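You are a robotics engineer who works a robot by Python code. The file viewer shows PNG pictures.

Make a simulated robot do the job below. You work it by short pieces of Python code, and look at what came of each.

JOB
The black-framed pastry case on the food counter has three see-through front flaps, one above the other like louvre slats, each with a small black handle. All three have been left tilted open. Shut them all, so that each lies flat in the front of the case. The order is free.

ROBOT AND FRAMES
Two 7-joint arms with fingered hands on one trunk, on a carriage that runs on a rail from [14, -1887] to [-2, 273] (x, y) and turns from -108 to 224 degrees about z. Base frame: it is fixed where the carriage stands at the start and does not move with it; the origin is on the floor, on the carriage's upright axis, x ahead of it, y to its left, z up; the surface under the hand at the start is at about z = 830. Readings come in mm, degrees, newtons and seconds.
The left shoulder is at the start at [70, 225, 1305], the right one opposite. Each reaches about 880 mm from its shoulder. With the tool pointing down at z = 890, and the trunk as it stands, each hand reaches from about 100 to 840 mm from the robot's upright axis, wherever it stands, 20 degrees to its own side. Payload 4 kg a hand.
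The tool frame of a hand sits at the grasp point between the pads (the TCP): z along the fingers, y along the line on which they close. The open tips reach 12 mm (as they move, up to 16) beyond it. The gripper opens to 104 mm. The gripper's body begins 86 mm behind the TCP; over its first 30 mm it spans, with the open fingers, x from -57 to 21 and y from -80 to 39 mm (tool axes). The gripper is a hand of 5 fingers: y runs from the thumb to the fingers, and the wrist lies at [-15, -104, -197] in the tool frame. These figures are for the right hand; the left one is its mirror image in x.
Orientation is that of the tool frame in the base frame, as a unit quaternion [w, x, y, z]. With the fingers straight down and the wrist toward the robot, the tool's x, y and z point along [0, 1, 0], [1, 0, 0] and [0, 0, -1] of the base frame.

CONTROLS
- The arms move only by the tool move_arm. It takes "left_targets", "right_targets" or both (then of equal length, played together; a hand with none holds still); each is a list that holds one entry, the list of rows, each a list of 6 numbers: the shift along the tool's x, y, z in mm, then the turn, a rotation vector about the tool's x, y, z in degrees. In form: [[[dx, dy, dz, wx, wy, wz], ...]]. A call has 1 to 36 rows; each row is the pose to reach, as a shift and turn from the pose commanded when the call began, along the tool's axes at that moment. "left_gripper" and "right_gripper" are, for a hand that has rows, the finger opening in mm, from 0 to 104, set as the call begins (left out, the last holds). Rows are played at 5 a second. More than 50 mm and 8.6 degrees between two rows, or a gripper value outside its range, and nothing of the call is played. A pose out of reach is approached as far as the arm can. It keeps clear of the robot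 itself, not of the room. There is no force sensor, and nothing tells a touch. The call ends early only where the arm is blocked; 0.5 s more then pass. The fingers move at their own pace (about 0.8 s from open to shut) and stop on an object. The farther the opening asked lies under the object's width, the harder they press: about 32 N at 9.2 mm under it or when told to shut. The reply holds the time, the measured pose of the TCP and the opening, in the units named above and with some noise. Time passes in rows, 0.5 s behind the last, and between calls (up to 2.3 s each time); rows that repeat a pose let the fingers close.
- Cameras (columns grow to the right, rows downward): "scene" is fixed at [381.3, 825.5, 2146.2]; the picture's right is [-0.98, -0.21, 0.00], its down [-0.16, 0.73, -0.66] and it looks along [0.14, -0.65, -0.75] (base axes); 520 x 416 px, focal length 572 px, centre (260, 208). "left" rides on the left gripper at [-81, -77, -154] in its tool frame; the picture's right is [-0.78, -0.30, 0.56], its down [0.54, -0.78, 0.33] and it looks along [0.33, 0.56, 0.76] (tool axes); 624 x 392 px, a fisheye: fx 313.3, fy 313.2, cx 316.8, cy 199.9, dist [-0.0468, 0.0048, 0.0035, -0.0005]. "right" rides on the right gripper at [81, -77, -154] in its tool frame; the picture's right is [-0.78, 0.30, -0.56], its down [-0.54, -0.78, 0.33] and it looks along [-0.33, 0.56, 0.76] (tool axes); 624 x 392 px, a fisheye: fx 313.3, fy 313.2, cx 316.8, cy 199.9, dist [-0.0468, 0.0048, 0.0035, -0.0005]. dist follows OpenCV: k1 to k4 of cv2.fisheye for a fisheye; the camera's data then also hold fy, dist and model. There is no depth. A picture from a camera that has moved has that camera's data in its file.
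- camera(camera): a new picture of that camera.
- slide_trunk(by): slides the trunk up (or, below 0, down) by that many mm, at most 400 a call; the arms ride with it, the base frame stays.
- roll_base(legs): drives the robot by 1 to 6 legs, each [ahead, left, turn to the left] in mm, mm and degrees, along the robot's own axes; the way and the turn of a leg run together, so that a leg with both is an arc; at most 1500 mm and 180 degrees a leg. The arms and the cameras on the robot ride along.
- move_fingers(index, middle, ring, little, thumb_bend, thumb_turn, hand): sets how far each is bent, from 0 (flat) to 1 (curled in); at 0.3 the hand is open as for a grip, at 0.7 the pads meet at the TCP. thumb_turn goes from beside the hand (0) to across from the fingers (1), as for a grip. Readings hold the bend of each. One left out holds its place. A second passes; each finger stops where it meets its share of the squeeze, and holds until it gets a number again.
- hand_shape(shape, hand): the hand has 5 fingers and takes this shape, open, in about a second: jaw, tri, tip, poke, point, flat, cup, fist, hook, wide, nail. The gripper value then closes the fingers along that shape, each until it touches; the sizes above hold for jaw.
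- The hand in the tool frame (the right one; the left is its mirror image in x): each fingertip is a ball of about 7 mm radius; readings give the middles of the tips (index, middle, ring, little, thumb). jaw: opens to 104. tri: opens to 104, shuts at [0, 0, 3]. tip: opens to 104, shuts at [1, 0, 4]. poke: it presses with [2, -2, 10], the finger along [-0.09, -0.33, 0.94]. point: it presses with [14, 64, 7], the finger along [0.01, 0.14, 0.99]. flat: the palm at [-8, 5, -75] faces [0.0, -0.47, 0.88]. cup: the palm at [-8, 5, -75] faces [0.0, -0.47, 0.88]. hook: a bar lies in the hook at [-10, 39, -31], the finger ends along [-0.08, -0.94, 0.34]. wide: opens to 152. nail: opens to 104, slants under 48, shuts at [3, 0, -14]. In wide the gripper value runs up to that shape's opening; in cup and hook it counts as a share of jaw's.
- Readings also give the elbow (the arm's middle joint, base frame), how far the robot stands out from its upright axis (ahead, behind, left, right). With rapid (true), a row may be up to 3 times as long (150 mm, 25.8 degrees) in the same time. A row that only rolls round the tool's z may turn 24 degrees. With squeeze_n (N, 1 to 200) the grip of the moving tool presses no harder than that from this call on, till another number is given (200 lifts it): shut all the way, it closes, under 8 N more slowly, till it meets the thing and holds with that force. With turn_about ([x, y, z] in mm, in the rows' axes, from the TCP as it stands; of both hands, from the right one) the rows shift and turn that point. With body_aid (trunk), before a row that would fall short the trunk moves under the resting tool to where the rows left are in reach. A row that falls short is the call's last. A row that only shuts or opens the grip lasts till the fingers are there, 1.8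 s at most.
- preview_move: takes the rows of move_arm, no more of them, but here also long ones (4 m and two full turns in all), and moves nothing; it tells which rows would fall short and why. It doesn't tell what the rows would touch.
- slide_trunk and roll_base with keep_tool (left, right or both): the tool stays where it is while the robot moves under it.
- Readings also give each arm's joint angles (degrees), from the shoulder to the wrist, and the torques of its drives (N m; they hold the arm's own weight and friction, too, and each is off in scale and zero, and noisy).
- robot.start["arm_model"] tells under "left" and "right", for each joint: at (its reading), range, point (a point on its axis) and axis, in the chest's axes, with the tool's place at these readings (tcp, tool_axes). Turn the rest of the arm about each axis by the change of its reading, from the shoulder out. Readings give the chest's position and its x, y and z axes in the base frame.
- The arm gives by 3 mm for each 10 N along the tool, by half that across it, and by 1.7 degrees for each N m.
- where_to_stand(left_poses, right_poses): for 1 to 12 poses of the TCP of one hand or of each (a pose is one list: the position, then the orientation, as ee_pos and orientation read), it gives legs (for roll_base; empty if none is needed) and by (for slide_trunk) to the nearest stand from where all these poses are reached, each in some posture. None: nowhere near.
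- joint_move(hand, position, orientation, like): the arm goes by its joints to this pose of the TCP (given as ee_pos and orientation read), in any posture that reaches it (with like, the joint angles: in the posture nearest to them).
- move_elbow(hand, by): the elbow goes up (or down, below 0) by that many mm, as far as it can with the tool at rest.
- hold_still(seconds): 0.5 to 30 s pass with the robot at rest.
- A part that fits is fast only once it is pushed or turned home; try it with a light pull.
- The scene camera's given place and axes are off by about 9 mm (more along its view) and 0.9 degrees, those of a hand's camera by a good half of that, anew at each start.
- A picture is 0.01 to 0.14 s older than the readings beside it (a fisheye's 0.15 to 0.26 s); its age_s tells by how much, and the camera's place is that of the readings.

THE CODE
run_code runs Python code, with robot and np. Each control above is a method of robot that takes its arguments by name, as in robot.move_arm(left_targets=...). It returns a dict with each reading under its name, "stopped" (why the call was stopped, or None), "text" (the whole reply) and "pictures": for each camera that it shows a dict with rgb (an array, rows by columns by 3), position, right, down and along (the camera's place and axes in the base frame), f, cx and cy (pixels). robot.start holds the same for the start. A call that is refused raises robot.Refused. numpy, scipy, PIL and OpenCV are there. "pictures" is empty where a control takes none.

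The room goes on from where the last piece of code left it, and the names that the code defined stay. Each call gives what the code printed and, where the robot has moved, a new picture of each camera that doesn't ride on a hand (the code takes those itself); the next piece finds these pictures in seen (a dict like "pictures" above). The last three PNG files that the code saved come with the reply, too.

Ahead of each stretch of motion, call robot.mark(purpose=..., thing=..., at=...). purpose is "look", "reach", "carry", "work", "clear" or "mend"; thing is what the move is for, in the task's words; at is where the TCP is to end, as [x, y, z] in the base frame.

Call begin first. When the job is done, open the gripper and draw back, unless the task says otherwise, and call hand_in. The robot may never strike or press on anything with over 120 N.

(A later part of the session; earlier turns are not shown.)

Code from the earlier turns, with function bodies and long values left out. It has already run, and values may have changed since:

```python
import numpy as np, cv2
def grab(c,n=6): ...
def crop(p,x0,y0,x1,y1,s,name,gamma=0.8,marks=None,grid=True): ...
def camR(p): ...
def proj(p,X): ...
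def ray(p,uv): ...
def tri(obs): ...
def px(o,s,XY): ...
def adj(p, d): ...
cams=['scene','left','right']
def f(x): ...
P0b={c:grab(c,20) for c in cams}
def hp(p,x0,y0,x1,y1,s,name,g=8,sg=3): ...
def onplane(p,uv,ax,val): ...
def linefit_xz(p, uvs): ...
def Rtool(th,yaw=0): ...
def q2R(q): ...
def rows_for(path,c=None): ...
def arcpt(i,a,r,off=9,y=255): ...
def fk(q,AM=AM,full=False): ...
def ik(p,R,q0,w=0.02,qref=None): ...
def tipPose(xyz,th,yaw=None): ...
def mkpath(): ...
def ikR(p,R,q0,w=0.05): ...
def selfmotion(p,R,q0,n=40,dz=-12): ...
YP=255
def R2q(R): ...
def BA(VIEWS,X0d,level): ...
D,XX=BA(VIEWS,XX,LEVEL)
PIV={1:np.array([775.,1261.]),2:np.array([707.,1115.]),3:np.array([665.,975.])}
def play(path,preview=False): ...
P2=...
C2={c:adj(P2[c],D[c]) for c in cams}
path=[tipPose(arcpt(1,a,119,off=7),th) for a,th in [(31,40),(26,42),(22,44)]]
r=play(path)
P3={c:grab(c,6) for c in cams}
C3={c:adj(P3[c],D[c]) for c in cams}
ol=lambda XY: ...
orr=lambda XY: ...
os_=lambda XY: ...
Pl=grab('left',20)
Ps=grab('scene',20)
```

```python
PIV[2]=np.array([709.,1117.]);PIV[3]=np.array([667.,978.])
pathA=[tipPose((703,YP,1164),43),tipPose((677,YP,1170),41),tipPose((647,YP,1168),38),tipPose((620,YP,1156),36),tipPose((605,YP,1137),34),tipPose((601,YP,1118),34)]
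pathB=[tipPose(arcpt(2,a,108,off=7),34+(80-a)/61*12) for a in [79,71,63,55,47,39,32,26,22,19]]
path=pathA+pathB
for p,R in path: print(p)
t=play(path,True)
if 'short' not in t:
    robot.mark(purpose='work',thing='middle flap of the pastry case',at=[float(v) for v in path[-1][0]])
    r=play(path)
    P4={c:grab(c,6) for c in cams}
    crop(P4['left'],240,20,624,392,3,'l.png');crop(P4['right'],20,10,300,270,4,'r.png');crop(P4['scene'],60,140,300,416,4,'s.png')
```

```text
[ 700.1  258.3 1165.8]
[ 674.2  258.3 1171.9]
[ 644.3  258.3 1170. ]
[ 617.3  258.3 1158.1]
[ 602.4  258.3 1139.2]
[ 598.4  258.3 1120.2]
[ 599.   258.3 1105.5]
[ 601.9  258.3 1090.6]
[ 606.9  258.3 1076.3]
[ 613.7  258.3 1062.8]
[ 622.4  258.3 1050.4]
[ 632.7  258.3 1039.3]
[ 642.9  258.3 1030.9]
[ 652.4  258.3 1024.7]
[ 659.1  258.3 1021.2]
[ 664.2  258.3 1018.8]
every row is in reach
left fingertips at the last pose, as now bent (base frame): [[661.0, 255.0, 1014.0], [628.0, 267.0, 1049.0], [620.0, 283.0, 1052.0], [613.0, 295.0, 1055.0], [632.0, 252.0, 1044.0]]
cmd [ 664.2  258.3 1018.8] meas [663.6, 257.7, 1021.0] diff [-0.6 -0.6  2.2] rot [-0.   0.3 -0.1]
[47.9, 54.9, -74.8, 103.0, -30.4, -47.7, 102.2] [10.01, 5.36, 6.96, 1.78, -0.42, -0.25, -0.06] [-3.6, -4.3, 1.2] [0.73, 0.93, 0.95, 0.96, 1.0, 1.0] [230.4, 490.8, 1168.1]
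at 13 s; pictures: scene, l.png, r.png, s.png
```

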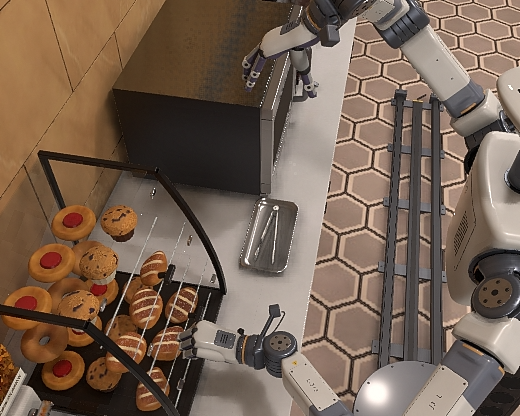

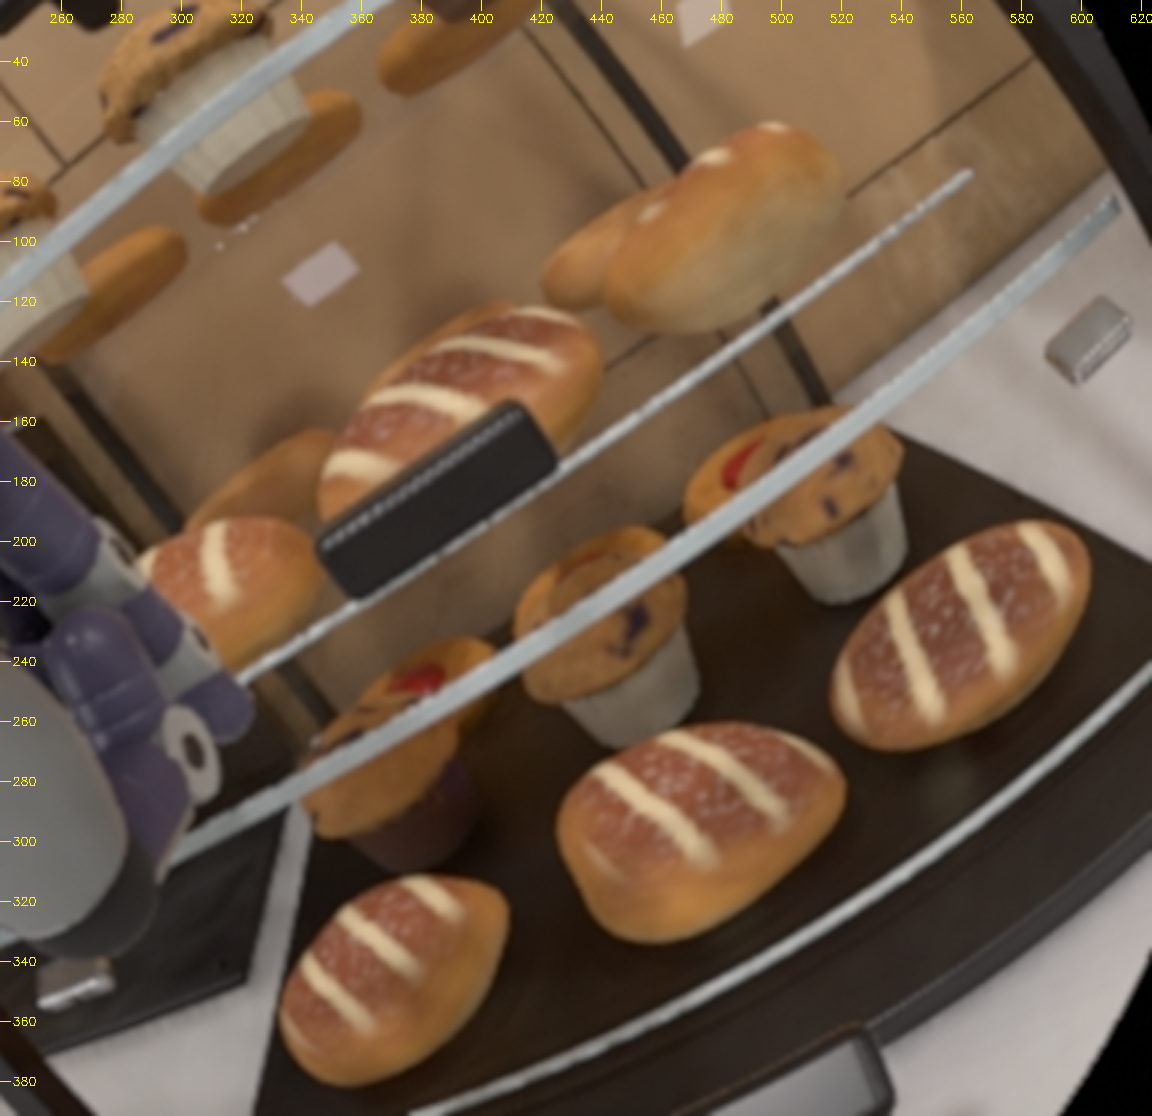

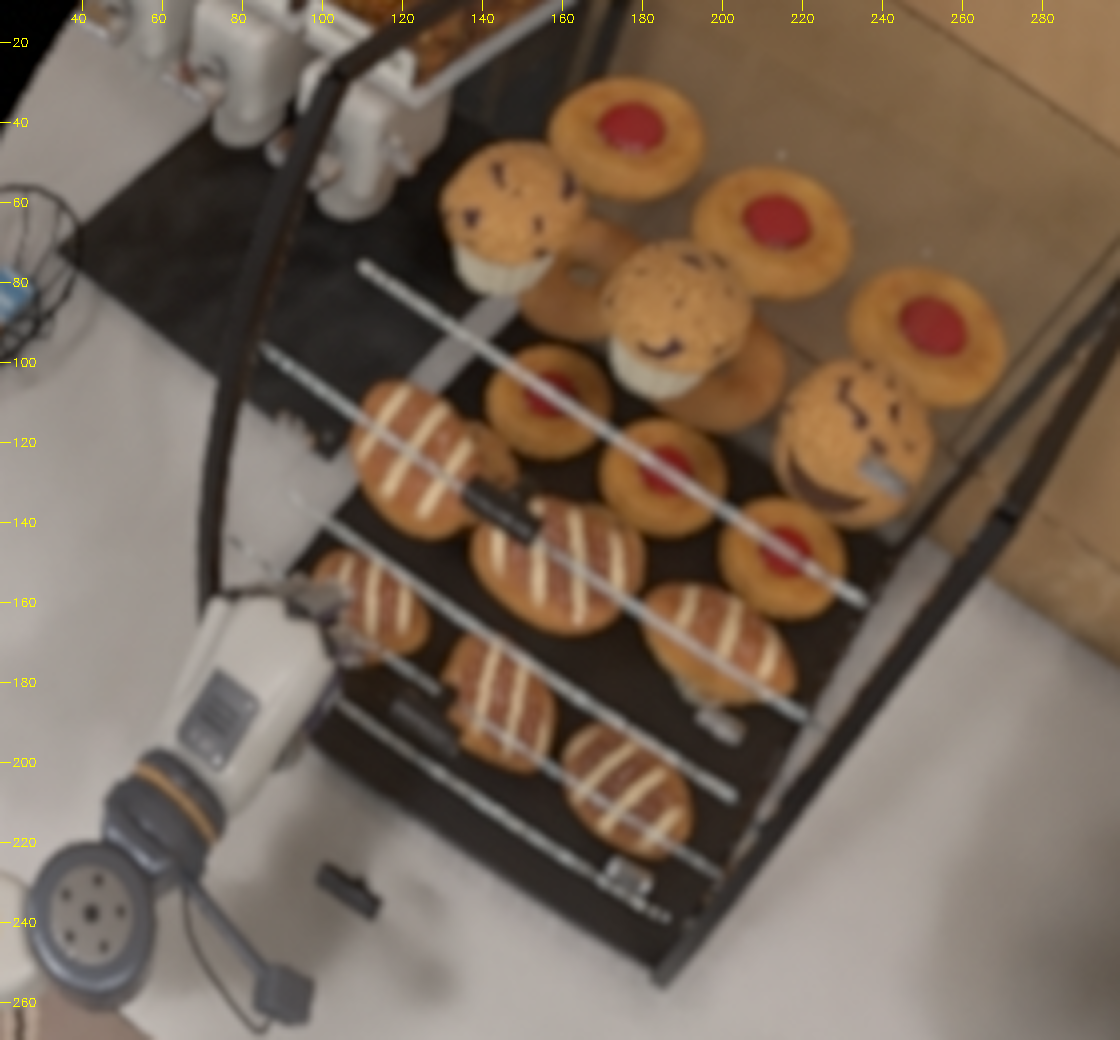

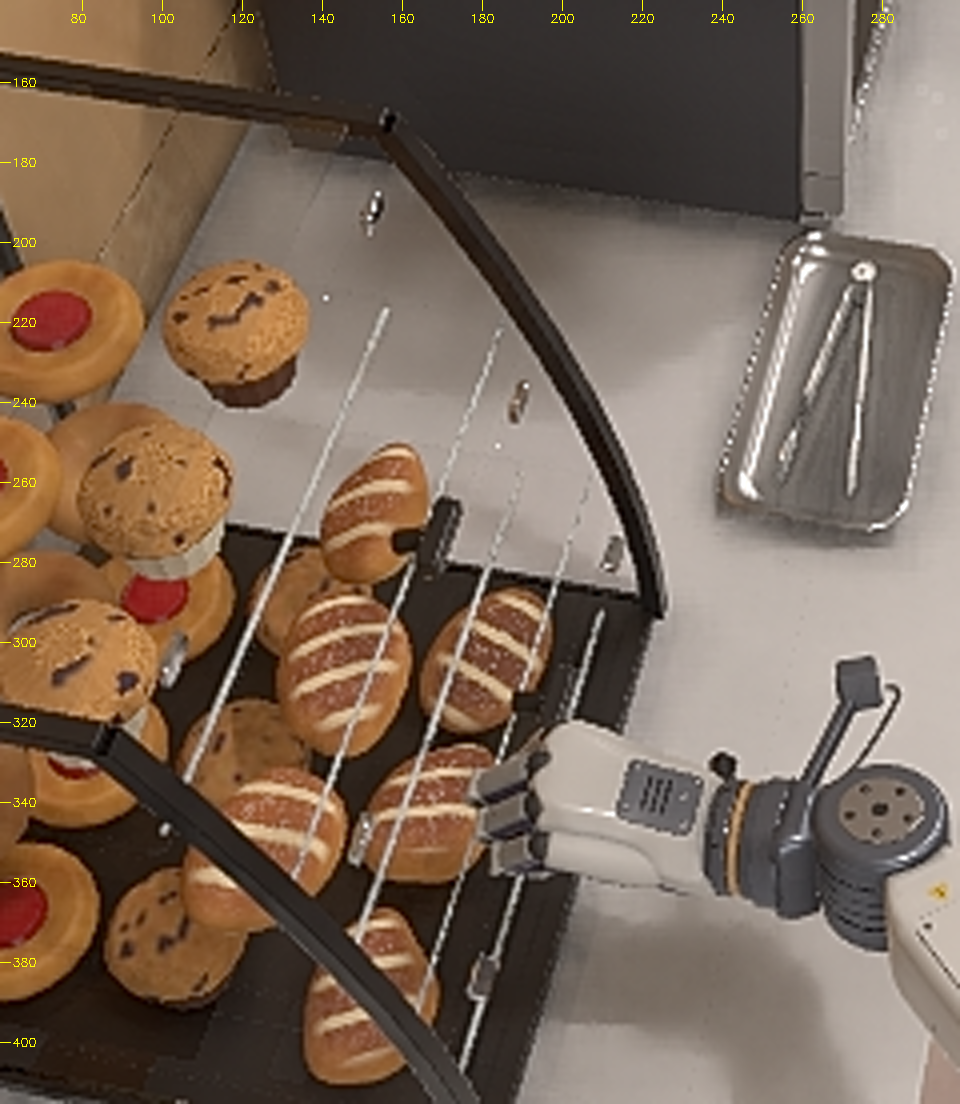

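```python
path=[tipPose(arcpt(2,a,108,off=7),46) for a in [17.3,15.8]]
robot.mark(purpose='work',thing='middle flap of the pastry case',at=[float(v) for v in path[-1][0]])
r=play(path)
print(r['chest position'])
P5={c:grab(c,6) for c in cams}
crop(P5['left'],240,20,624,392,3,'l.png')
a=P4['scene']['rgb'][215:345,165:225];b=P5['scene']['rgb'][215:345,165:225]
im=np.hstack([a,b,np.clip(128+3*(b-a),0,255)]);q=dict(P5['scene']);q['rgb']=im;crop(q,0,0,180,130,7,'s.png',gamma=0.6,grid=False)
a=P4['right']['rgb'][130:245,90:210];b=P5['right']['rgb'][130:245,90:210]
im=np.hstack([a,b]);q['rgb']=im;crop(q,0,0,240,115,6,'r.png',gamma=0.6,grid=False)
```

```text
cmd [ 669.9  258.3 1016.6] meas [663.0, 258.4, 1020.5] diff [-6.9  0.1  3.9] rot [-0.1  0.  -0.2]
[48.0, 54.5, -74.6, 102.2, -30.4, -47.1, 102.2] [10.0, 4.84, 6.95, 0.05, -0.32, -0.2, -0.11] [-2.6, -7.9, 1.1] [0.73, 0.93, 0.95, 0.96, 1.0, 1.0] [229.7, 492.0, 1167.2]
[-4.6, -0.4, 1306.2]
at 14 s; pictures: scene, l.png, s.png, r.png
```

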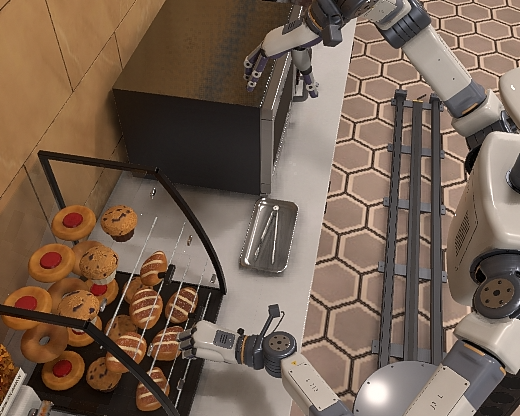

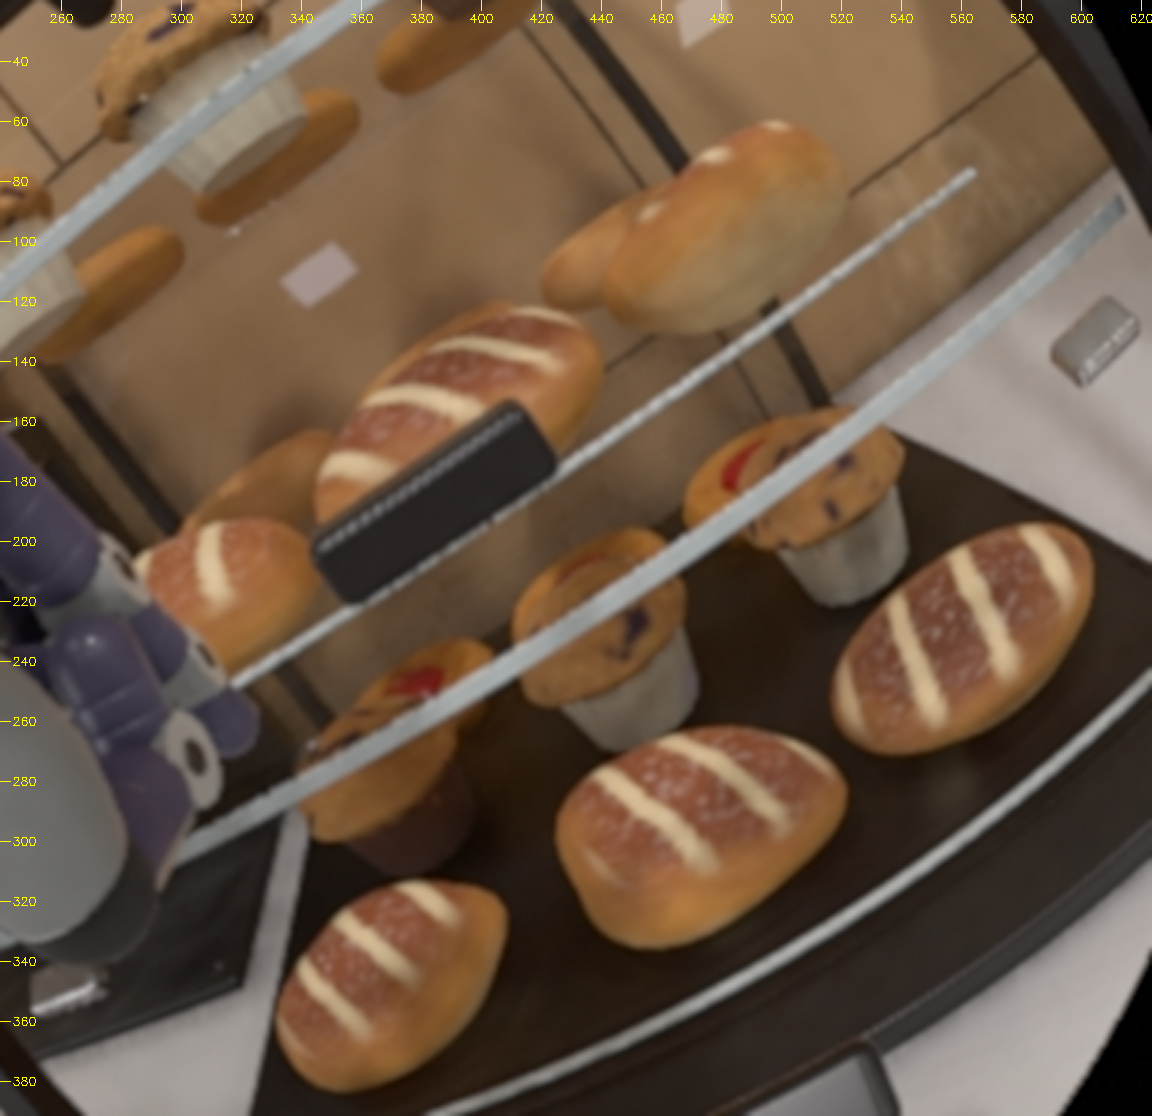

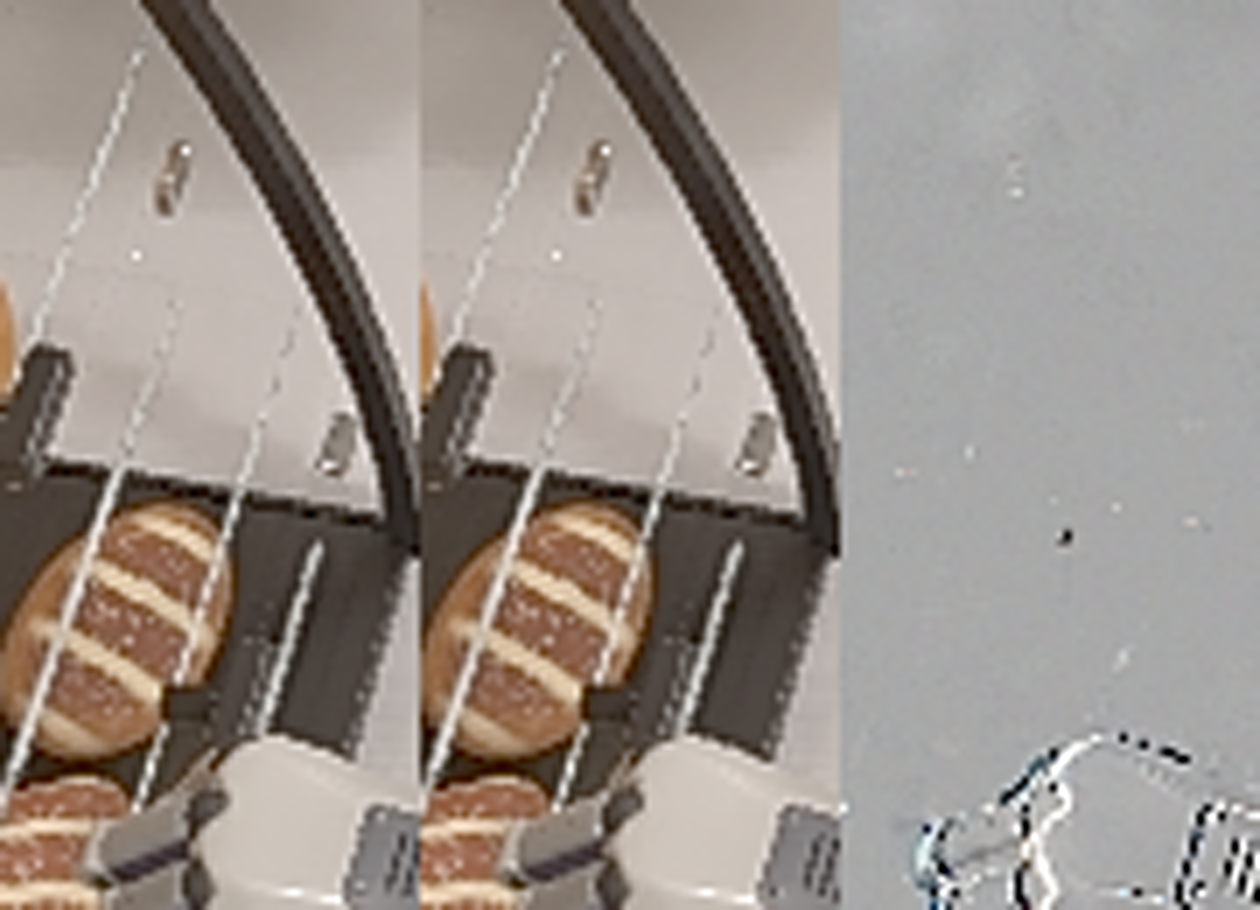

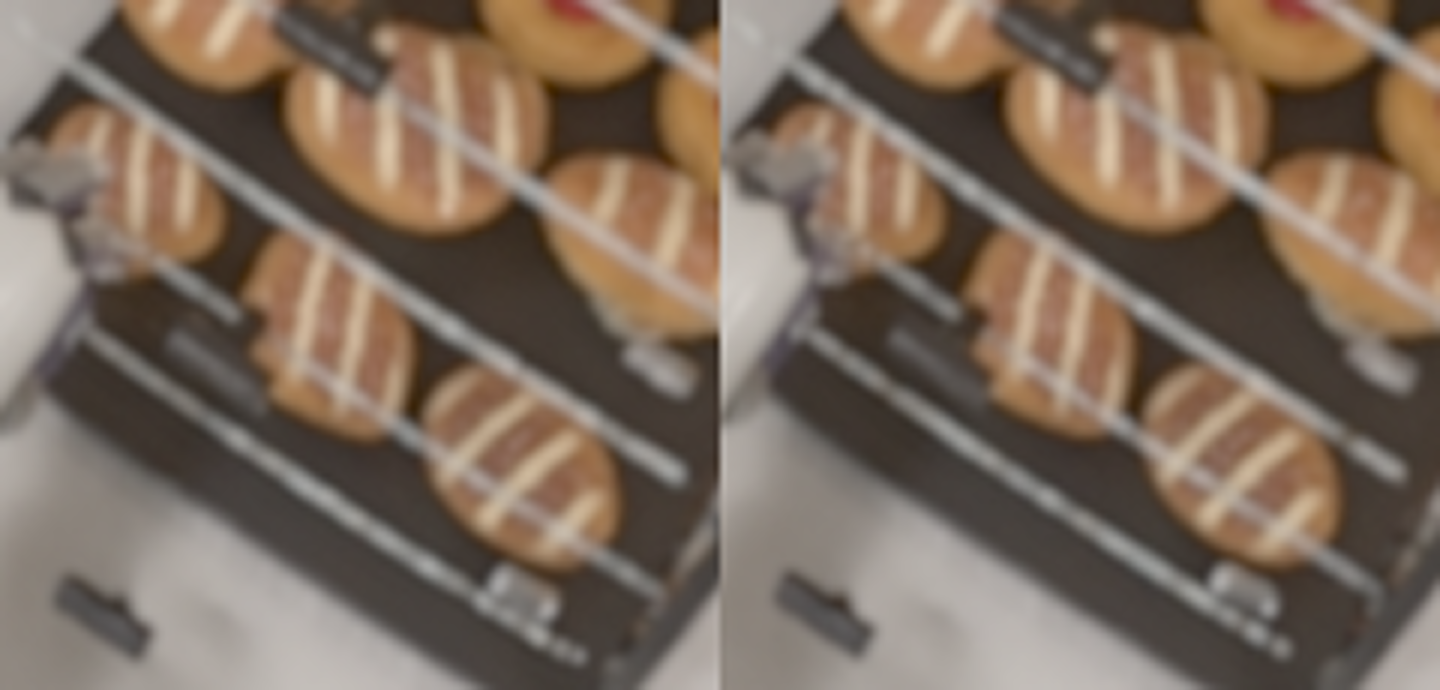

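```python
pathA=[tipPose((655,YP,1020),45),tipPose((629,YP,1022),43),tipPose((602,YP,1014),41),tipPose((581,YP,995),39),tipPose((571,YP,972),38),tipPose((570,YP,952),38)]
pathB=[tipPose(arcpt(3,a,101,off=7),38+(66-a)/61*10) for a in [63,54,45,36,28,20,14,9,5]]
path=pathA+pathB
for p,R in path: print(p)
t=play(path,True)
if 'short' not in t:
    robot.mark(purpose='work',thing='bottom flap of the pastry case',at=[float(v) for v in path[-1][0]])
    r=play(path);print(r['chest position'])
    P6={c:grab(c,6) for c in cams}
    crop(P6['left'],240,20,624,392,3,'l.png');crop(P6['right'],20,10,300,300,4,'r.png',gamma=0.65);crop(P6['scene'],60,140,300,416,4,'s.png',gamma=0.65)
```

```text
[ 652.   258.3 1021.7]
[ 626.1  258.3 1023.8]
[ 599.2  258.3 1015.9]
[578.2 258.3 997. ]
[568.3 258.3 974. ]
[567.3 258.3 954. ]
[571.1 258.3 940.4]
[578.4 258.3 926.2]
[587.8 258.3 913.4]
[599.1 258.3 902.2]
[610.5 258.3 893.8]
[622.9 258.3 887.2]
[632.8 258.3 883.3]
[641.2 258.3 880.9]
[648.2 258.3 879.5]
every row is in reach
left fingertips at the last pose, as now bent (base frame): [[645.0, 255.0, 874.0], [610.0, 267.0, 908.0], [603.0, 283.0, 911.0], [596.0, 295.0, 914.0], [615.0, 252.0, 904.0]]
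cmd [648.2 258.3 879.5] meas [642.8, 257.7, 881.8] diff [-5.4 -0.6  2.3] rot [ 0.1  0.4 -0.5]
[36.5, 45.5, -78.2, 84.2, -57.7, -48.3, 125.4] [11.65, 5.41, 7.42, 1.3, -0.54, -0.89, 0.0] [-4.0, -7.0, 0.1] [0.74, 0.93, 0.95, 0.96, 1.0, 1.0] [226.3, 457.0, 1102.0]
[-1.3, 0.3, 1304.6]
at 18 s; pictures: scene, l.png, r.png, s.png
```

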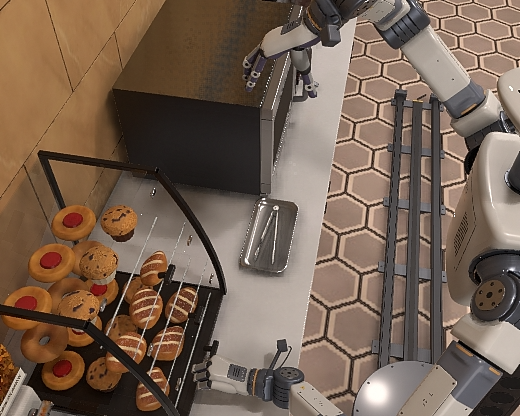

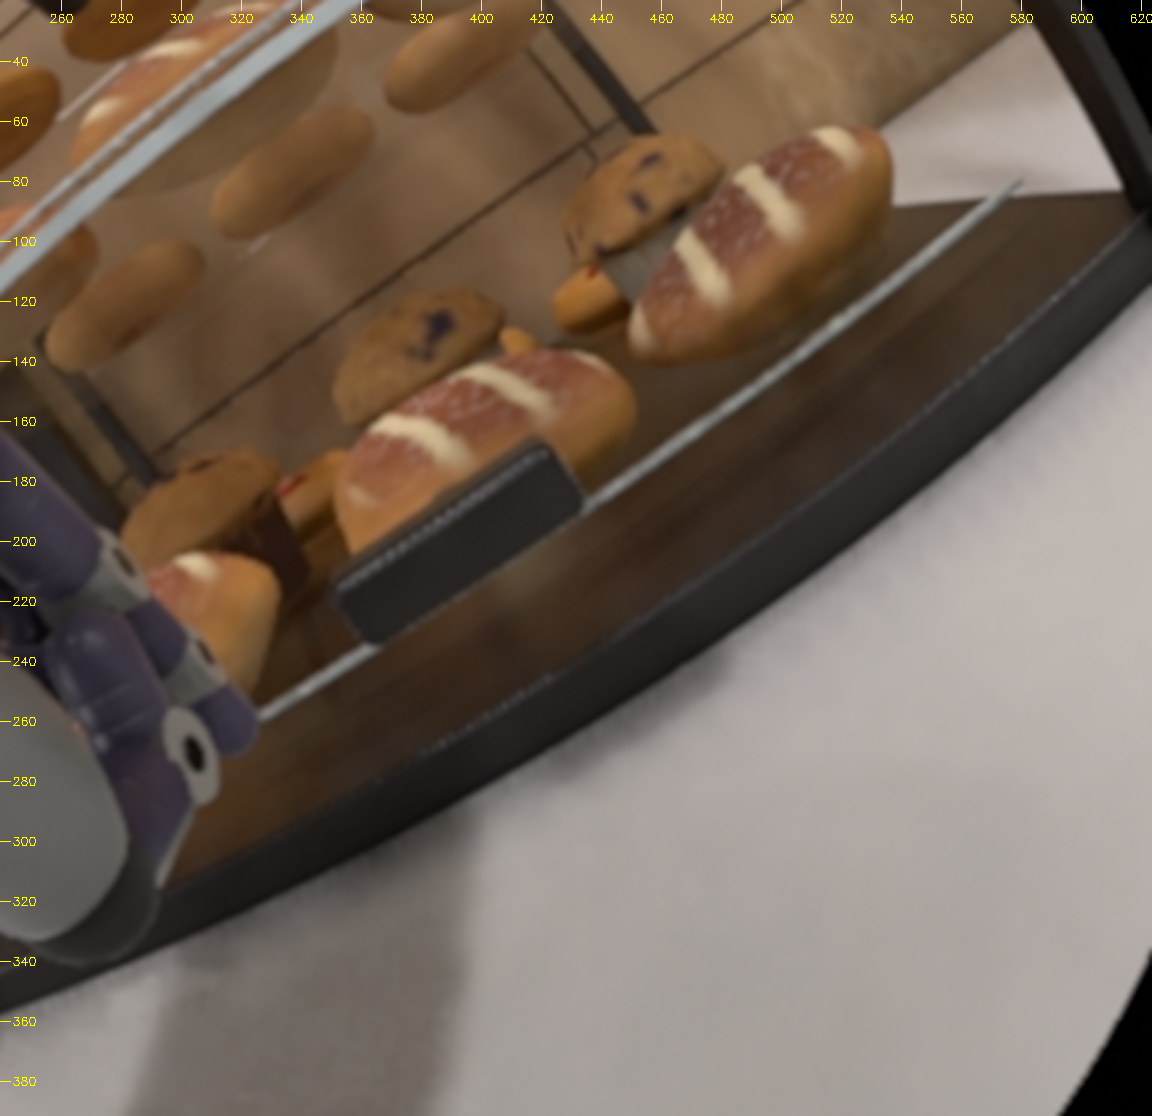

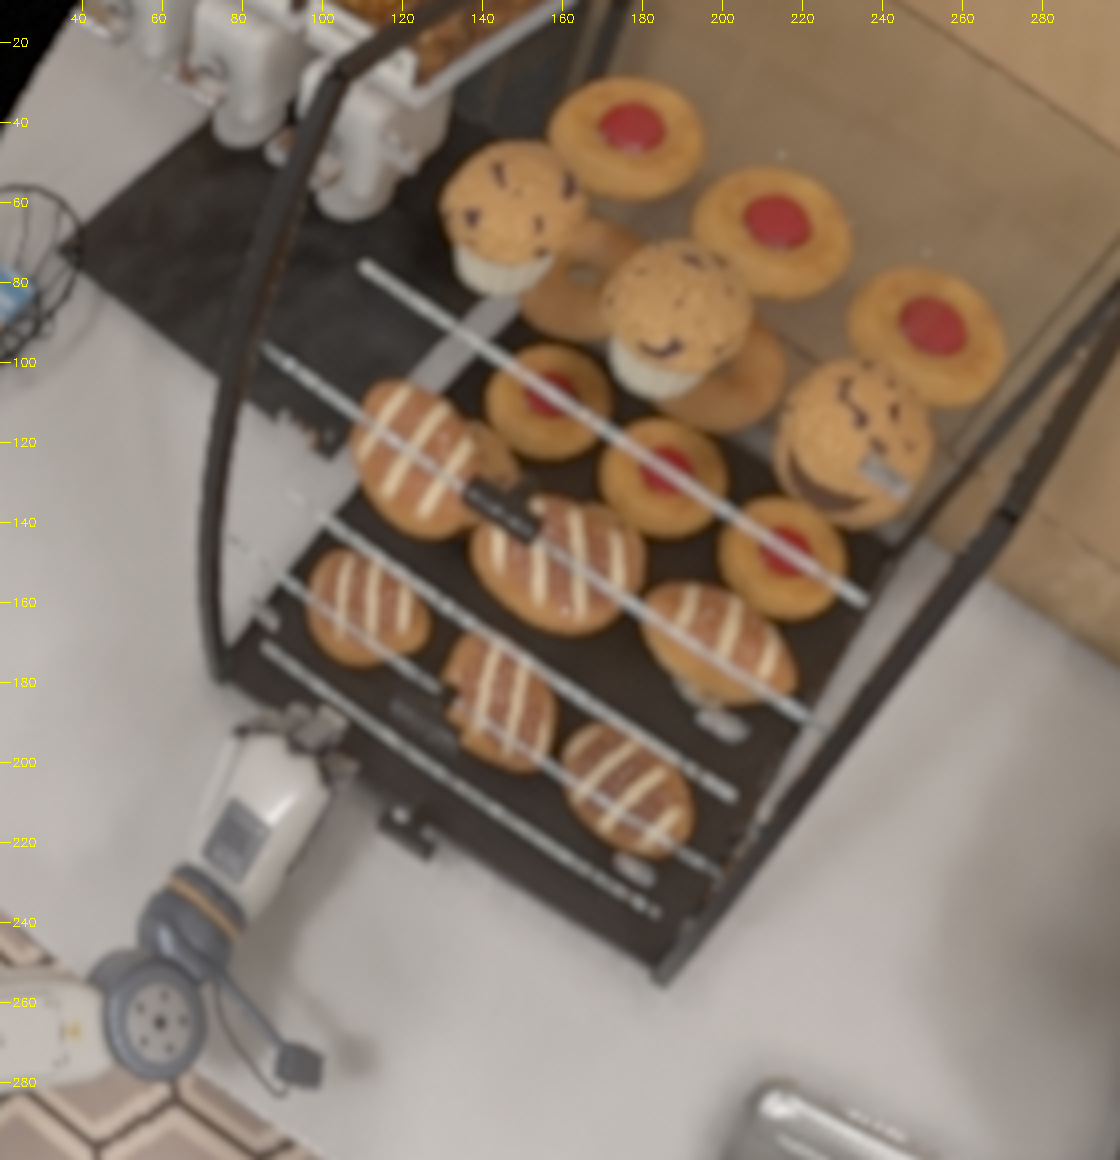

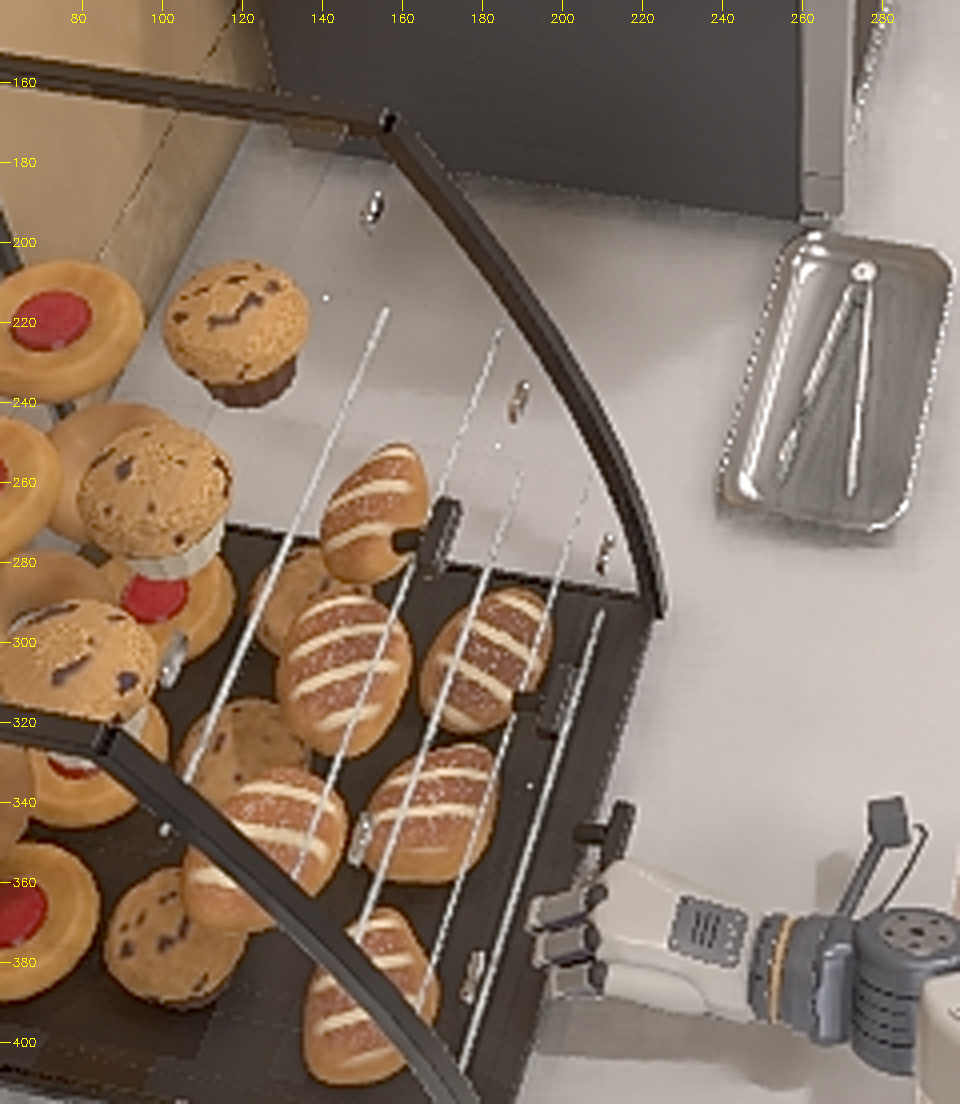

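```python
path=[tipPose(p,th) for p,th in [((634,255,882),48),((608,256,896),47),((578,258,922),45),((550,261,956),43),((527,264,994),41),((510,267,1030),39),((500,269,1056),38),((496,270,1068),38)]]
t=play(path,True)
if 'short' not in t:
    robot.mark(purpose='clear',thing='pastry case flaps',at=[float(v) for v in path[-1][0]])
    r=play(path)
    r=robot.hand_shape(shape='jaw',hand='left');print(r['left_finger_gap'],r['left_ee_pos'])
    P7={c:grab(c,10) for c in cams}
    crop(P7['left'],0,0,624,392,2,'l.png',gamma=0.7);crop(P7['right'],20,10,300,300,4,'r.png',gamma=0.65);crop(P7['scene'],60,140,300,416,4,'s.png',gamma=0.65)
```

```text
every row is in reach
left fingertips at the last pose, as now bent (base frame): [[487.0, 269.0, 1065.0], [461.0, 282.0, 1105.0], [454.0, 298.0, 1109.0], [448.0, 310.0, 1113.0], [465.0, 267.0, 1100.0]]
cmd [ 493.3  273.3 1070. ] meas [493.6, 272.3, 1068.3] diff [ 0.3 -1.  -1.7] rot [ 0.1 -0.2  0. ]
[41.0, 78.3, -73.4, 138.7, -20.6, -60.5, 96.9] [5.26, 7.23, 6.02, 2.75, -0.88, -0.38, 0.05] [-2.5, 0.6, 2.8] [0.71, 0.93, 0.95, 0.96, 1.0, 1.0] [132.6, 551.9, 1242.7]
95.4 [493.7, 272.0, 1068.3]
at 33 s; pictures: scene, l.png, r.png, s.png
```

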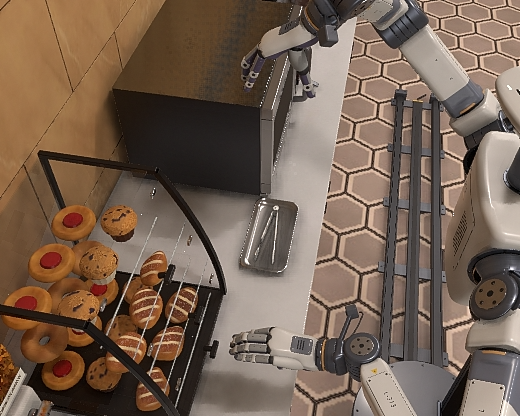

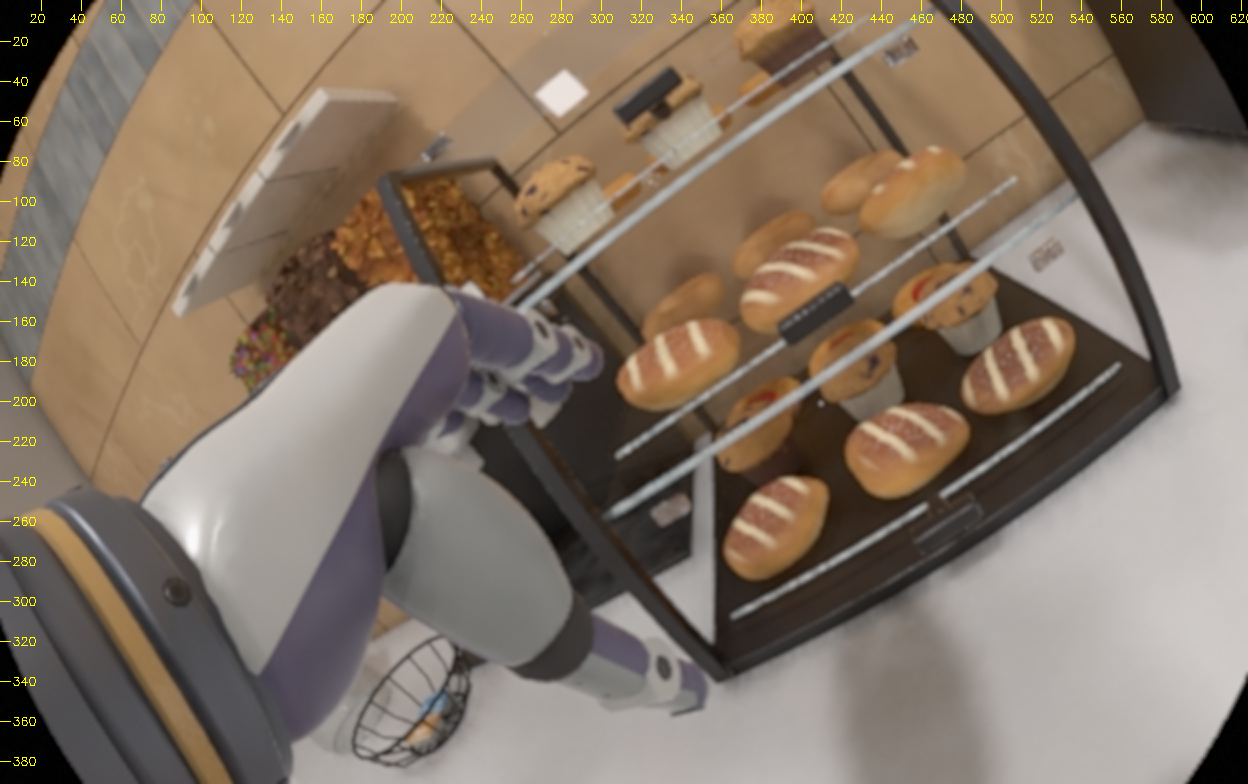

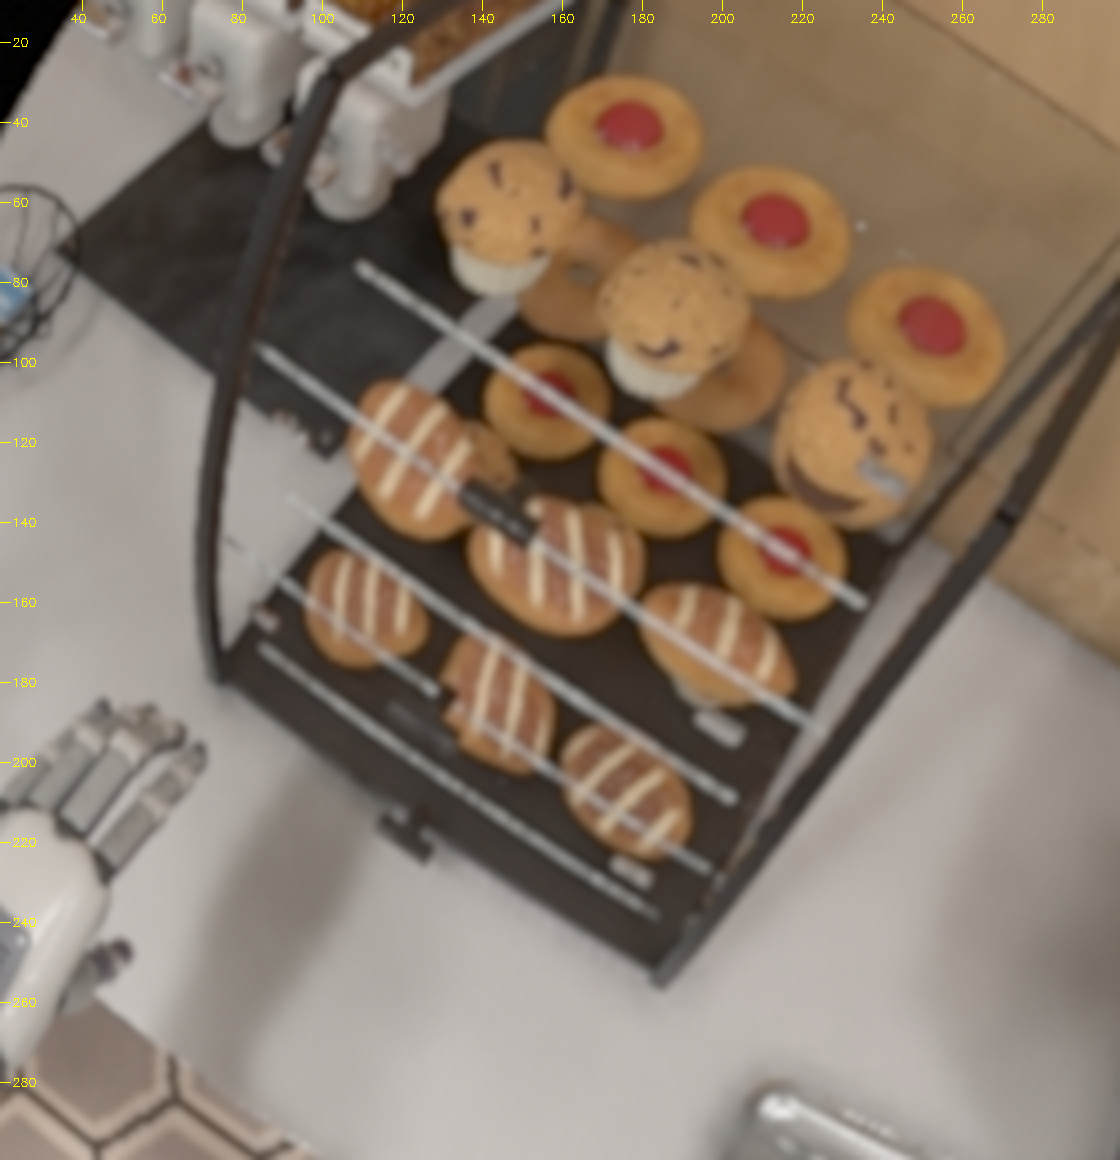

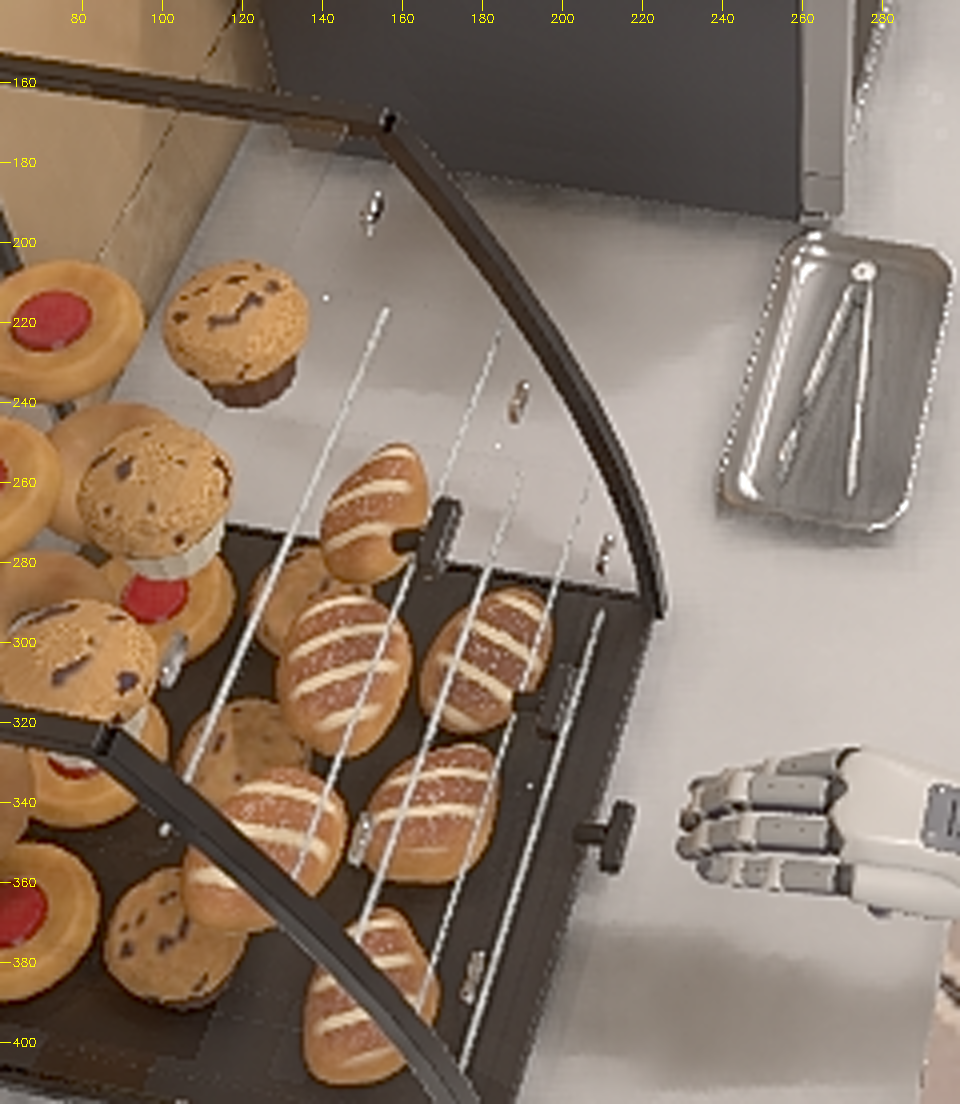

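```python
C7={c:adj(P7[c],D[c]) for c in cams}
ol=lambda XY:(C7['left'],px((0,0),2,XY));orr=lambda XY:(C7['right'],px((20,10),4,XY));os_=lambda XY:(C7['scene'],px((60,140),4,XY))
K={1:tri([ol((648,96)),orr((498,513)),os_((439,538))]),2:tri([ol((816,313)),orr((423,728)),os_((557,702))]),3:tri([ol((947,527)),orr((406,838)),os_((617,837))])}
fz=[831,846,969,1050,1118,1174,1224,1267];fx=np.array([654.5,654.9,669.5,690.3,714.6,740.8,763.3,785.6])-2.2
for i in K:
    X=K[i][0];ang=lambda X:np.degrees(np.arctan2(PIV[i][0]-X[0],PIV[i][1]-X[2]))
    print(i,X,np.array(K[i][1]).ravel(),'turned',round(ang(XX[f'k{i}'])-ang(X),1),'handle ahead of frame centre line',round(np.interp(X[2],fz,fx)-X[0],1))
for i,XY in {1:(393,541),2:(514,702),3:(576,832)}.items():
    X=onplane(*os_(XY),1,194.5);print('stem inner end',i,X,round(np.interp(X[2],fz,fx)-X[0],1))
a=P0b['scene']['rgb'];b=P7['scene']['rgb']
q=dict(P7['scene']);q['rgb']=np.clip(128+1.5*(b*a.mean()/b.mean()-a),0,255);crop(q,0,0,520,416,2,'d.png',gamma=1,grid=False)
a=P6['scene']['rgb'][170:400,90:230];b=P7['scene']['rgb'][170:400,90:230]
q['rgb']=np.hstack([a,b,np.clip(128+3*(b-a),0,255)]);crop(q,0,0,420,230,3,'d2.png',gamma=0.8,grid=False)
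```

```text
1 [ 702.4  196.1 1179.7] [ 1.   0.7 -0.7 -0.7  0.3 -0.8] turned 58.8 handle ahead of frame centre line 38.8
2 [ 650.9  194.8 1033.1] [ 0.6  0.7  0.2 -1.1  0.8 -0.2] turned 59.2 handle ahead of frame centre line 32.9
3 [628.5 194.4 882.5] [ 0.3 -0.8 -0.2  0.3 -0.3  0.3] turned 60.3 handle ahead of frame centre line 28.5
stem inner end 1 [ 730.4  194.5 1163.8] 3.4
stem inner end 2 [ 678.9  194.5 1022.2] 2.0
stem inner end 3 [653.6 194.5 880.6] 3.2
at 33 s; pictures: d.png, d2.png
```

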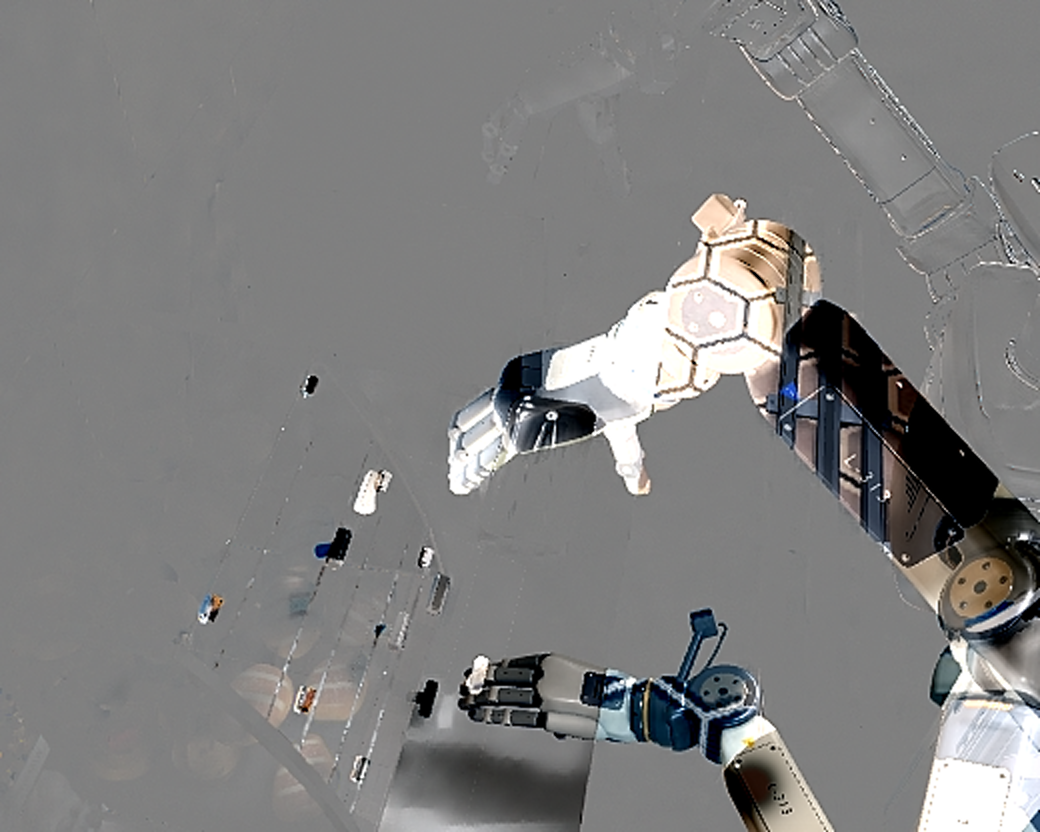

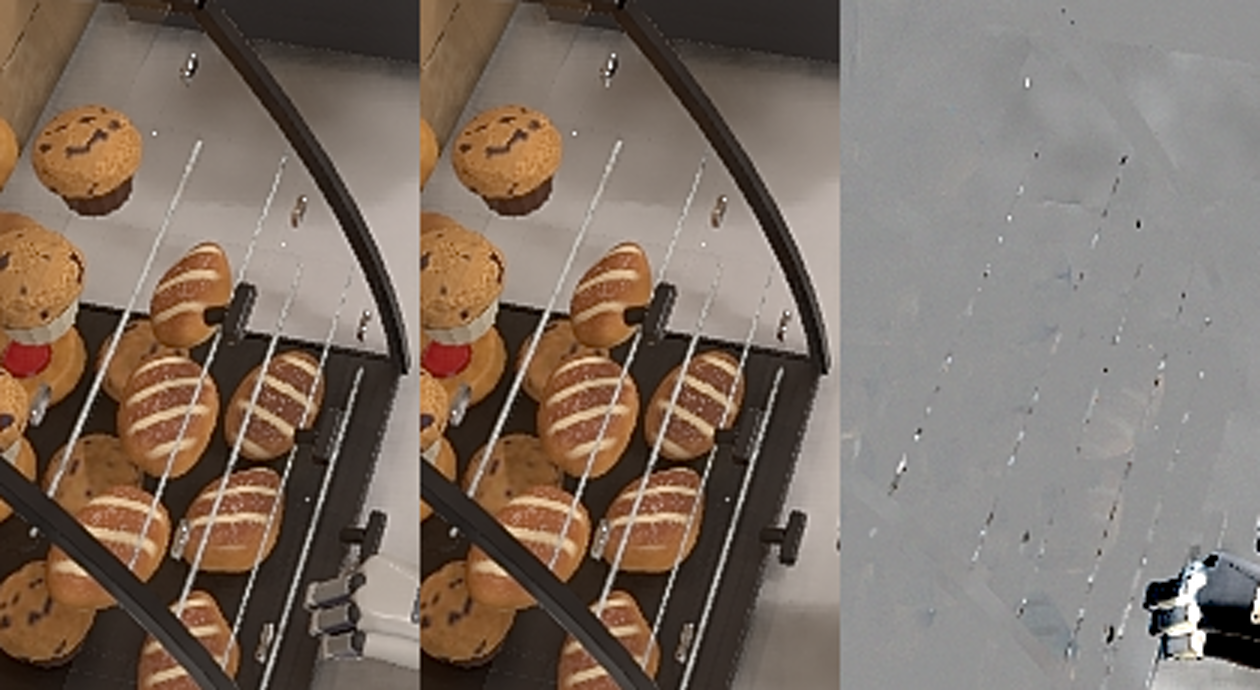

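Request:
hand_in()

```text
Handed in.
```

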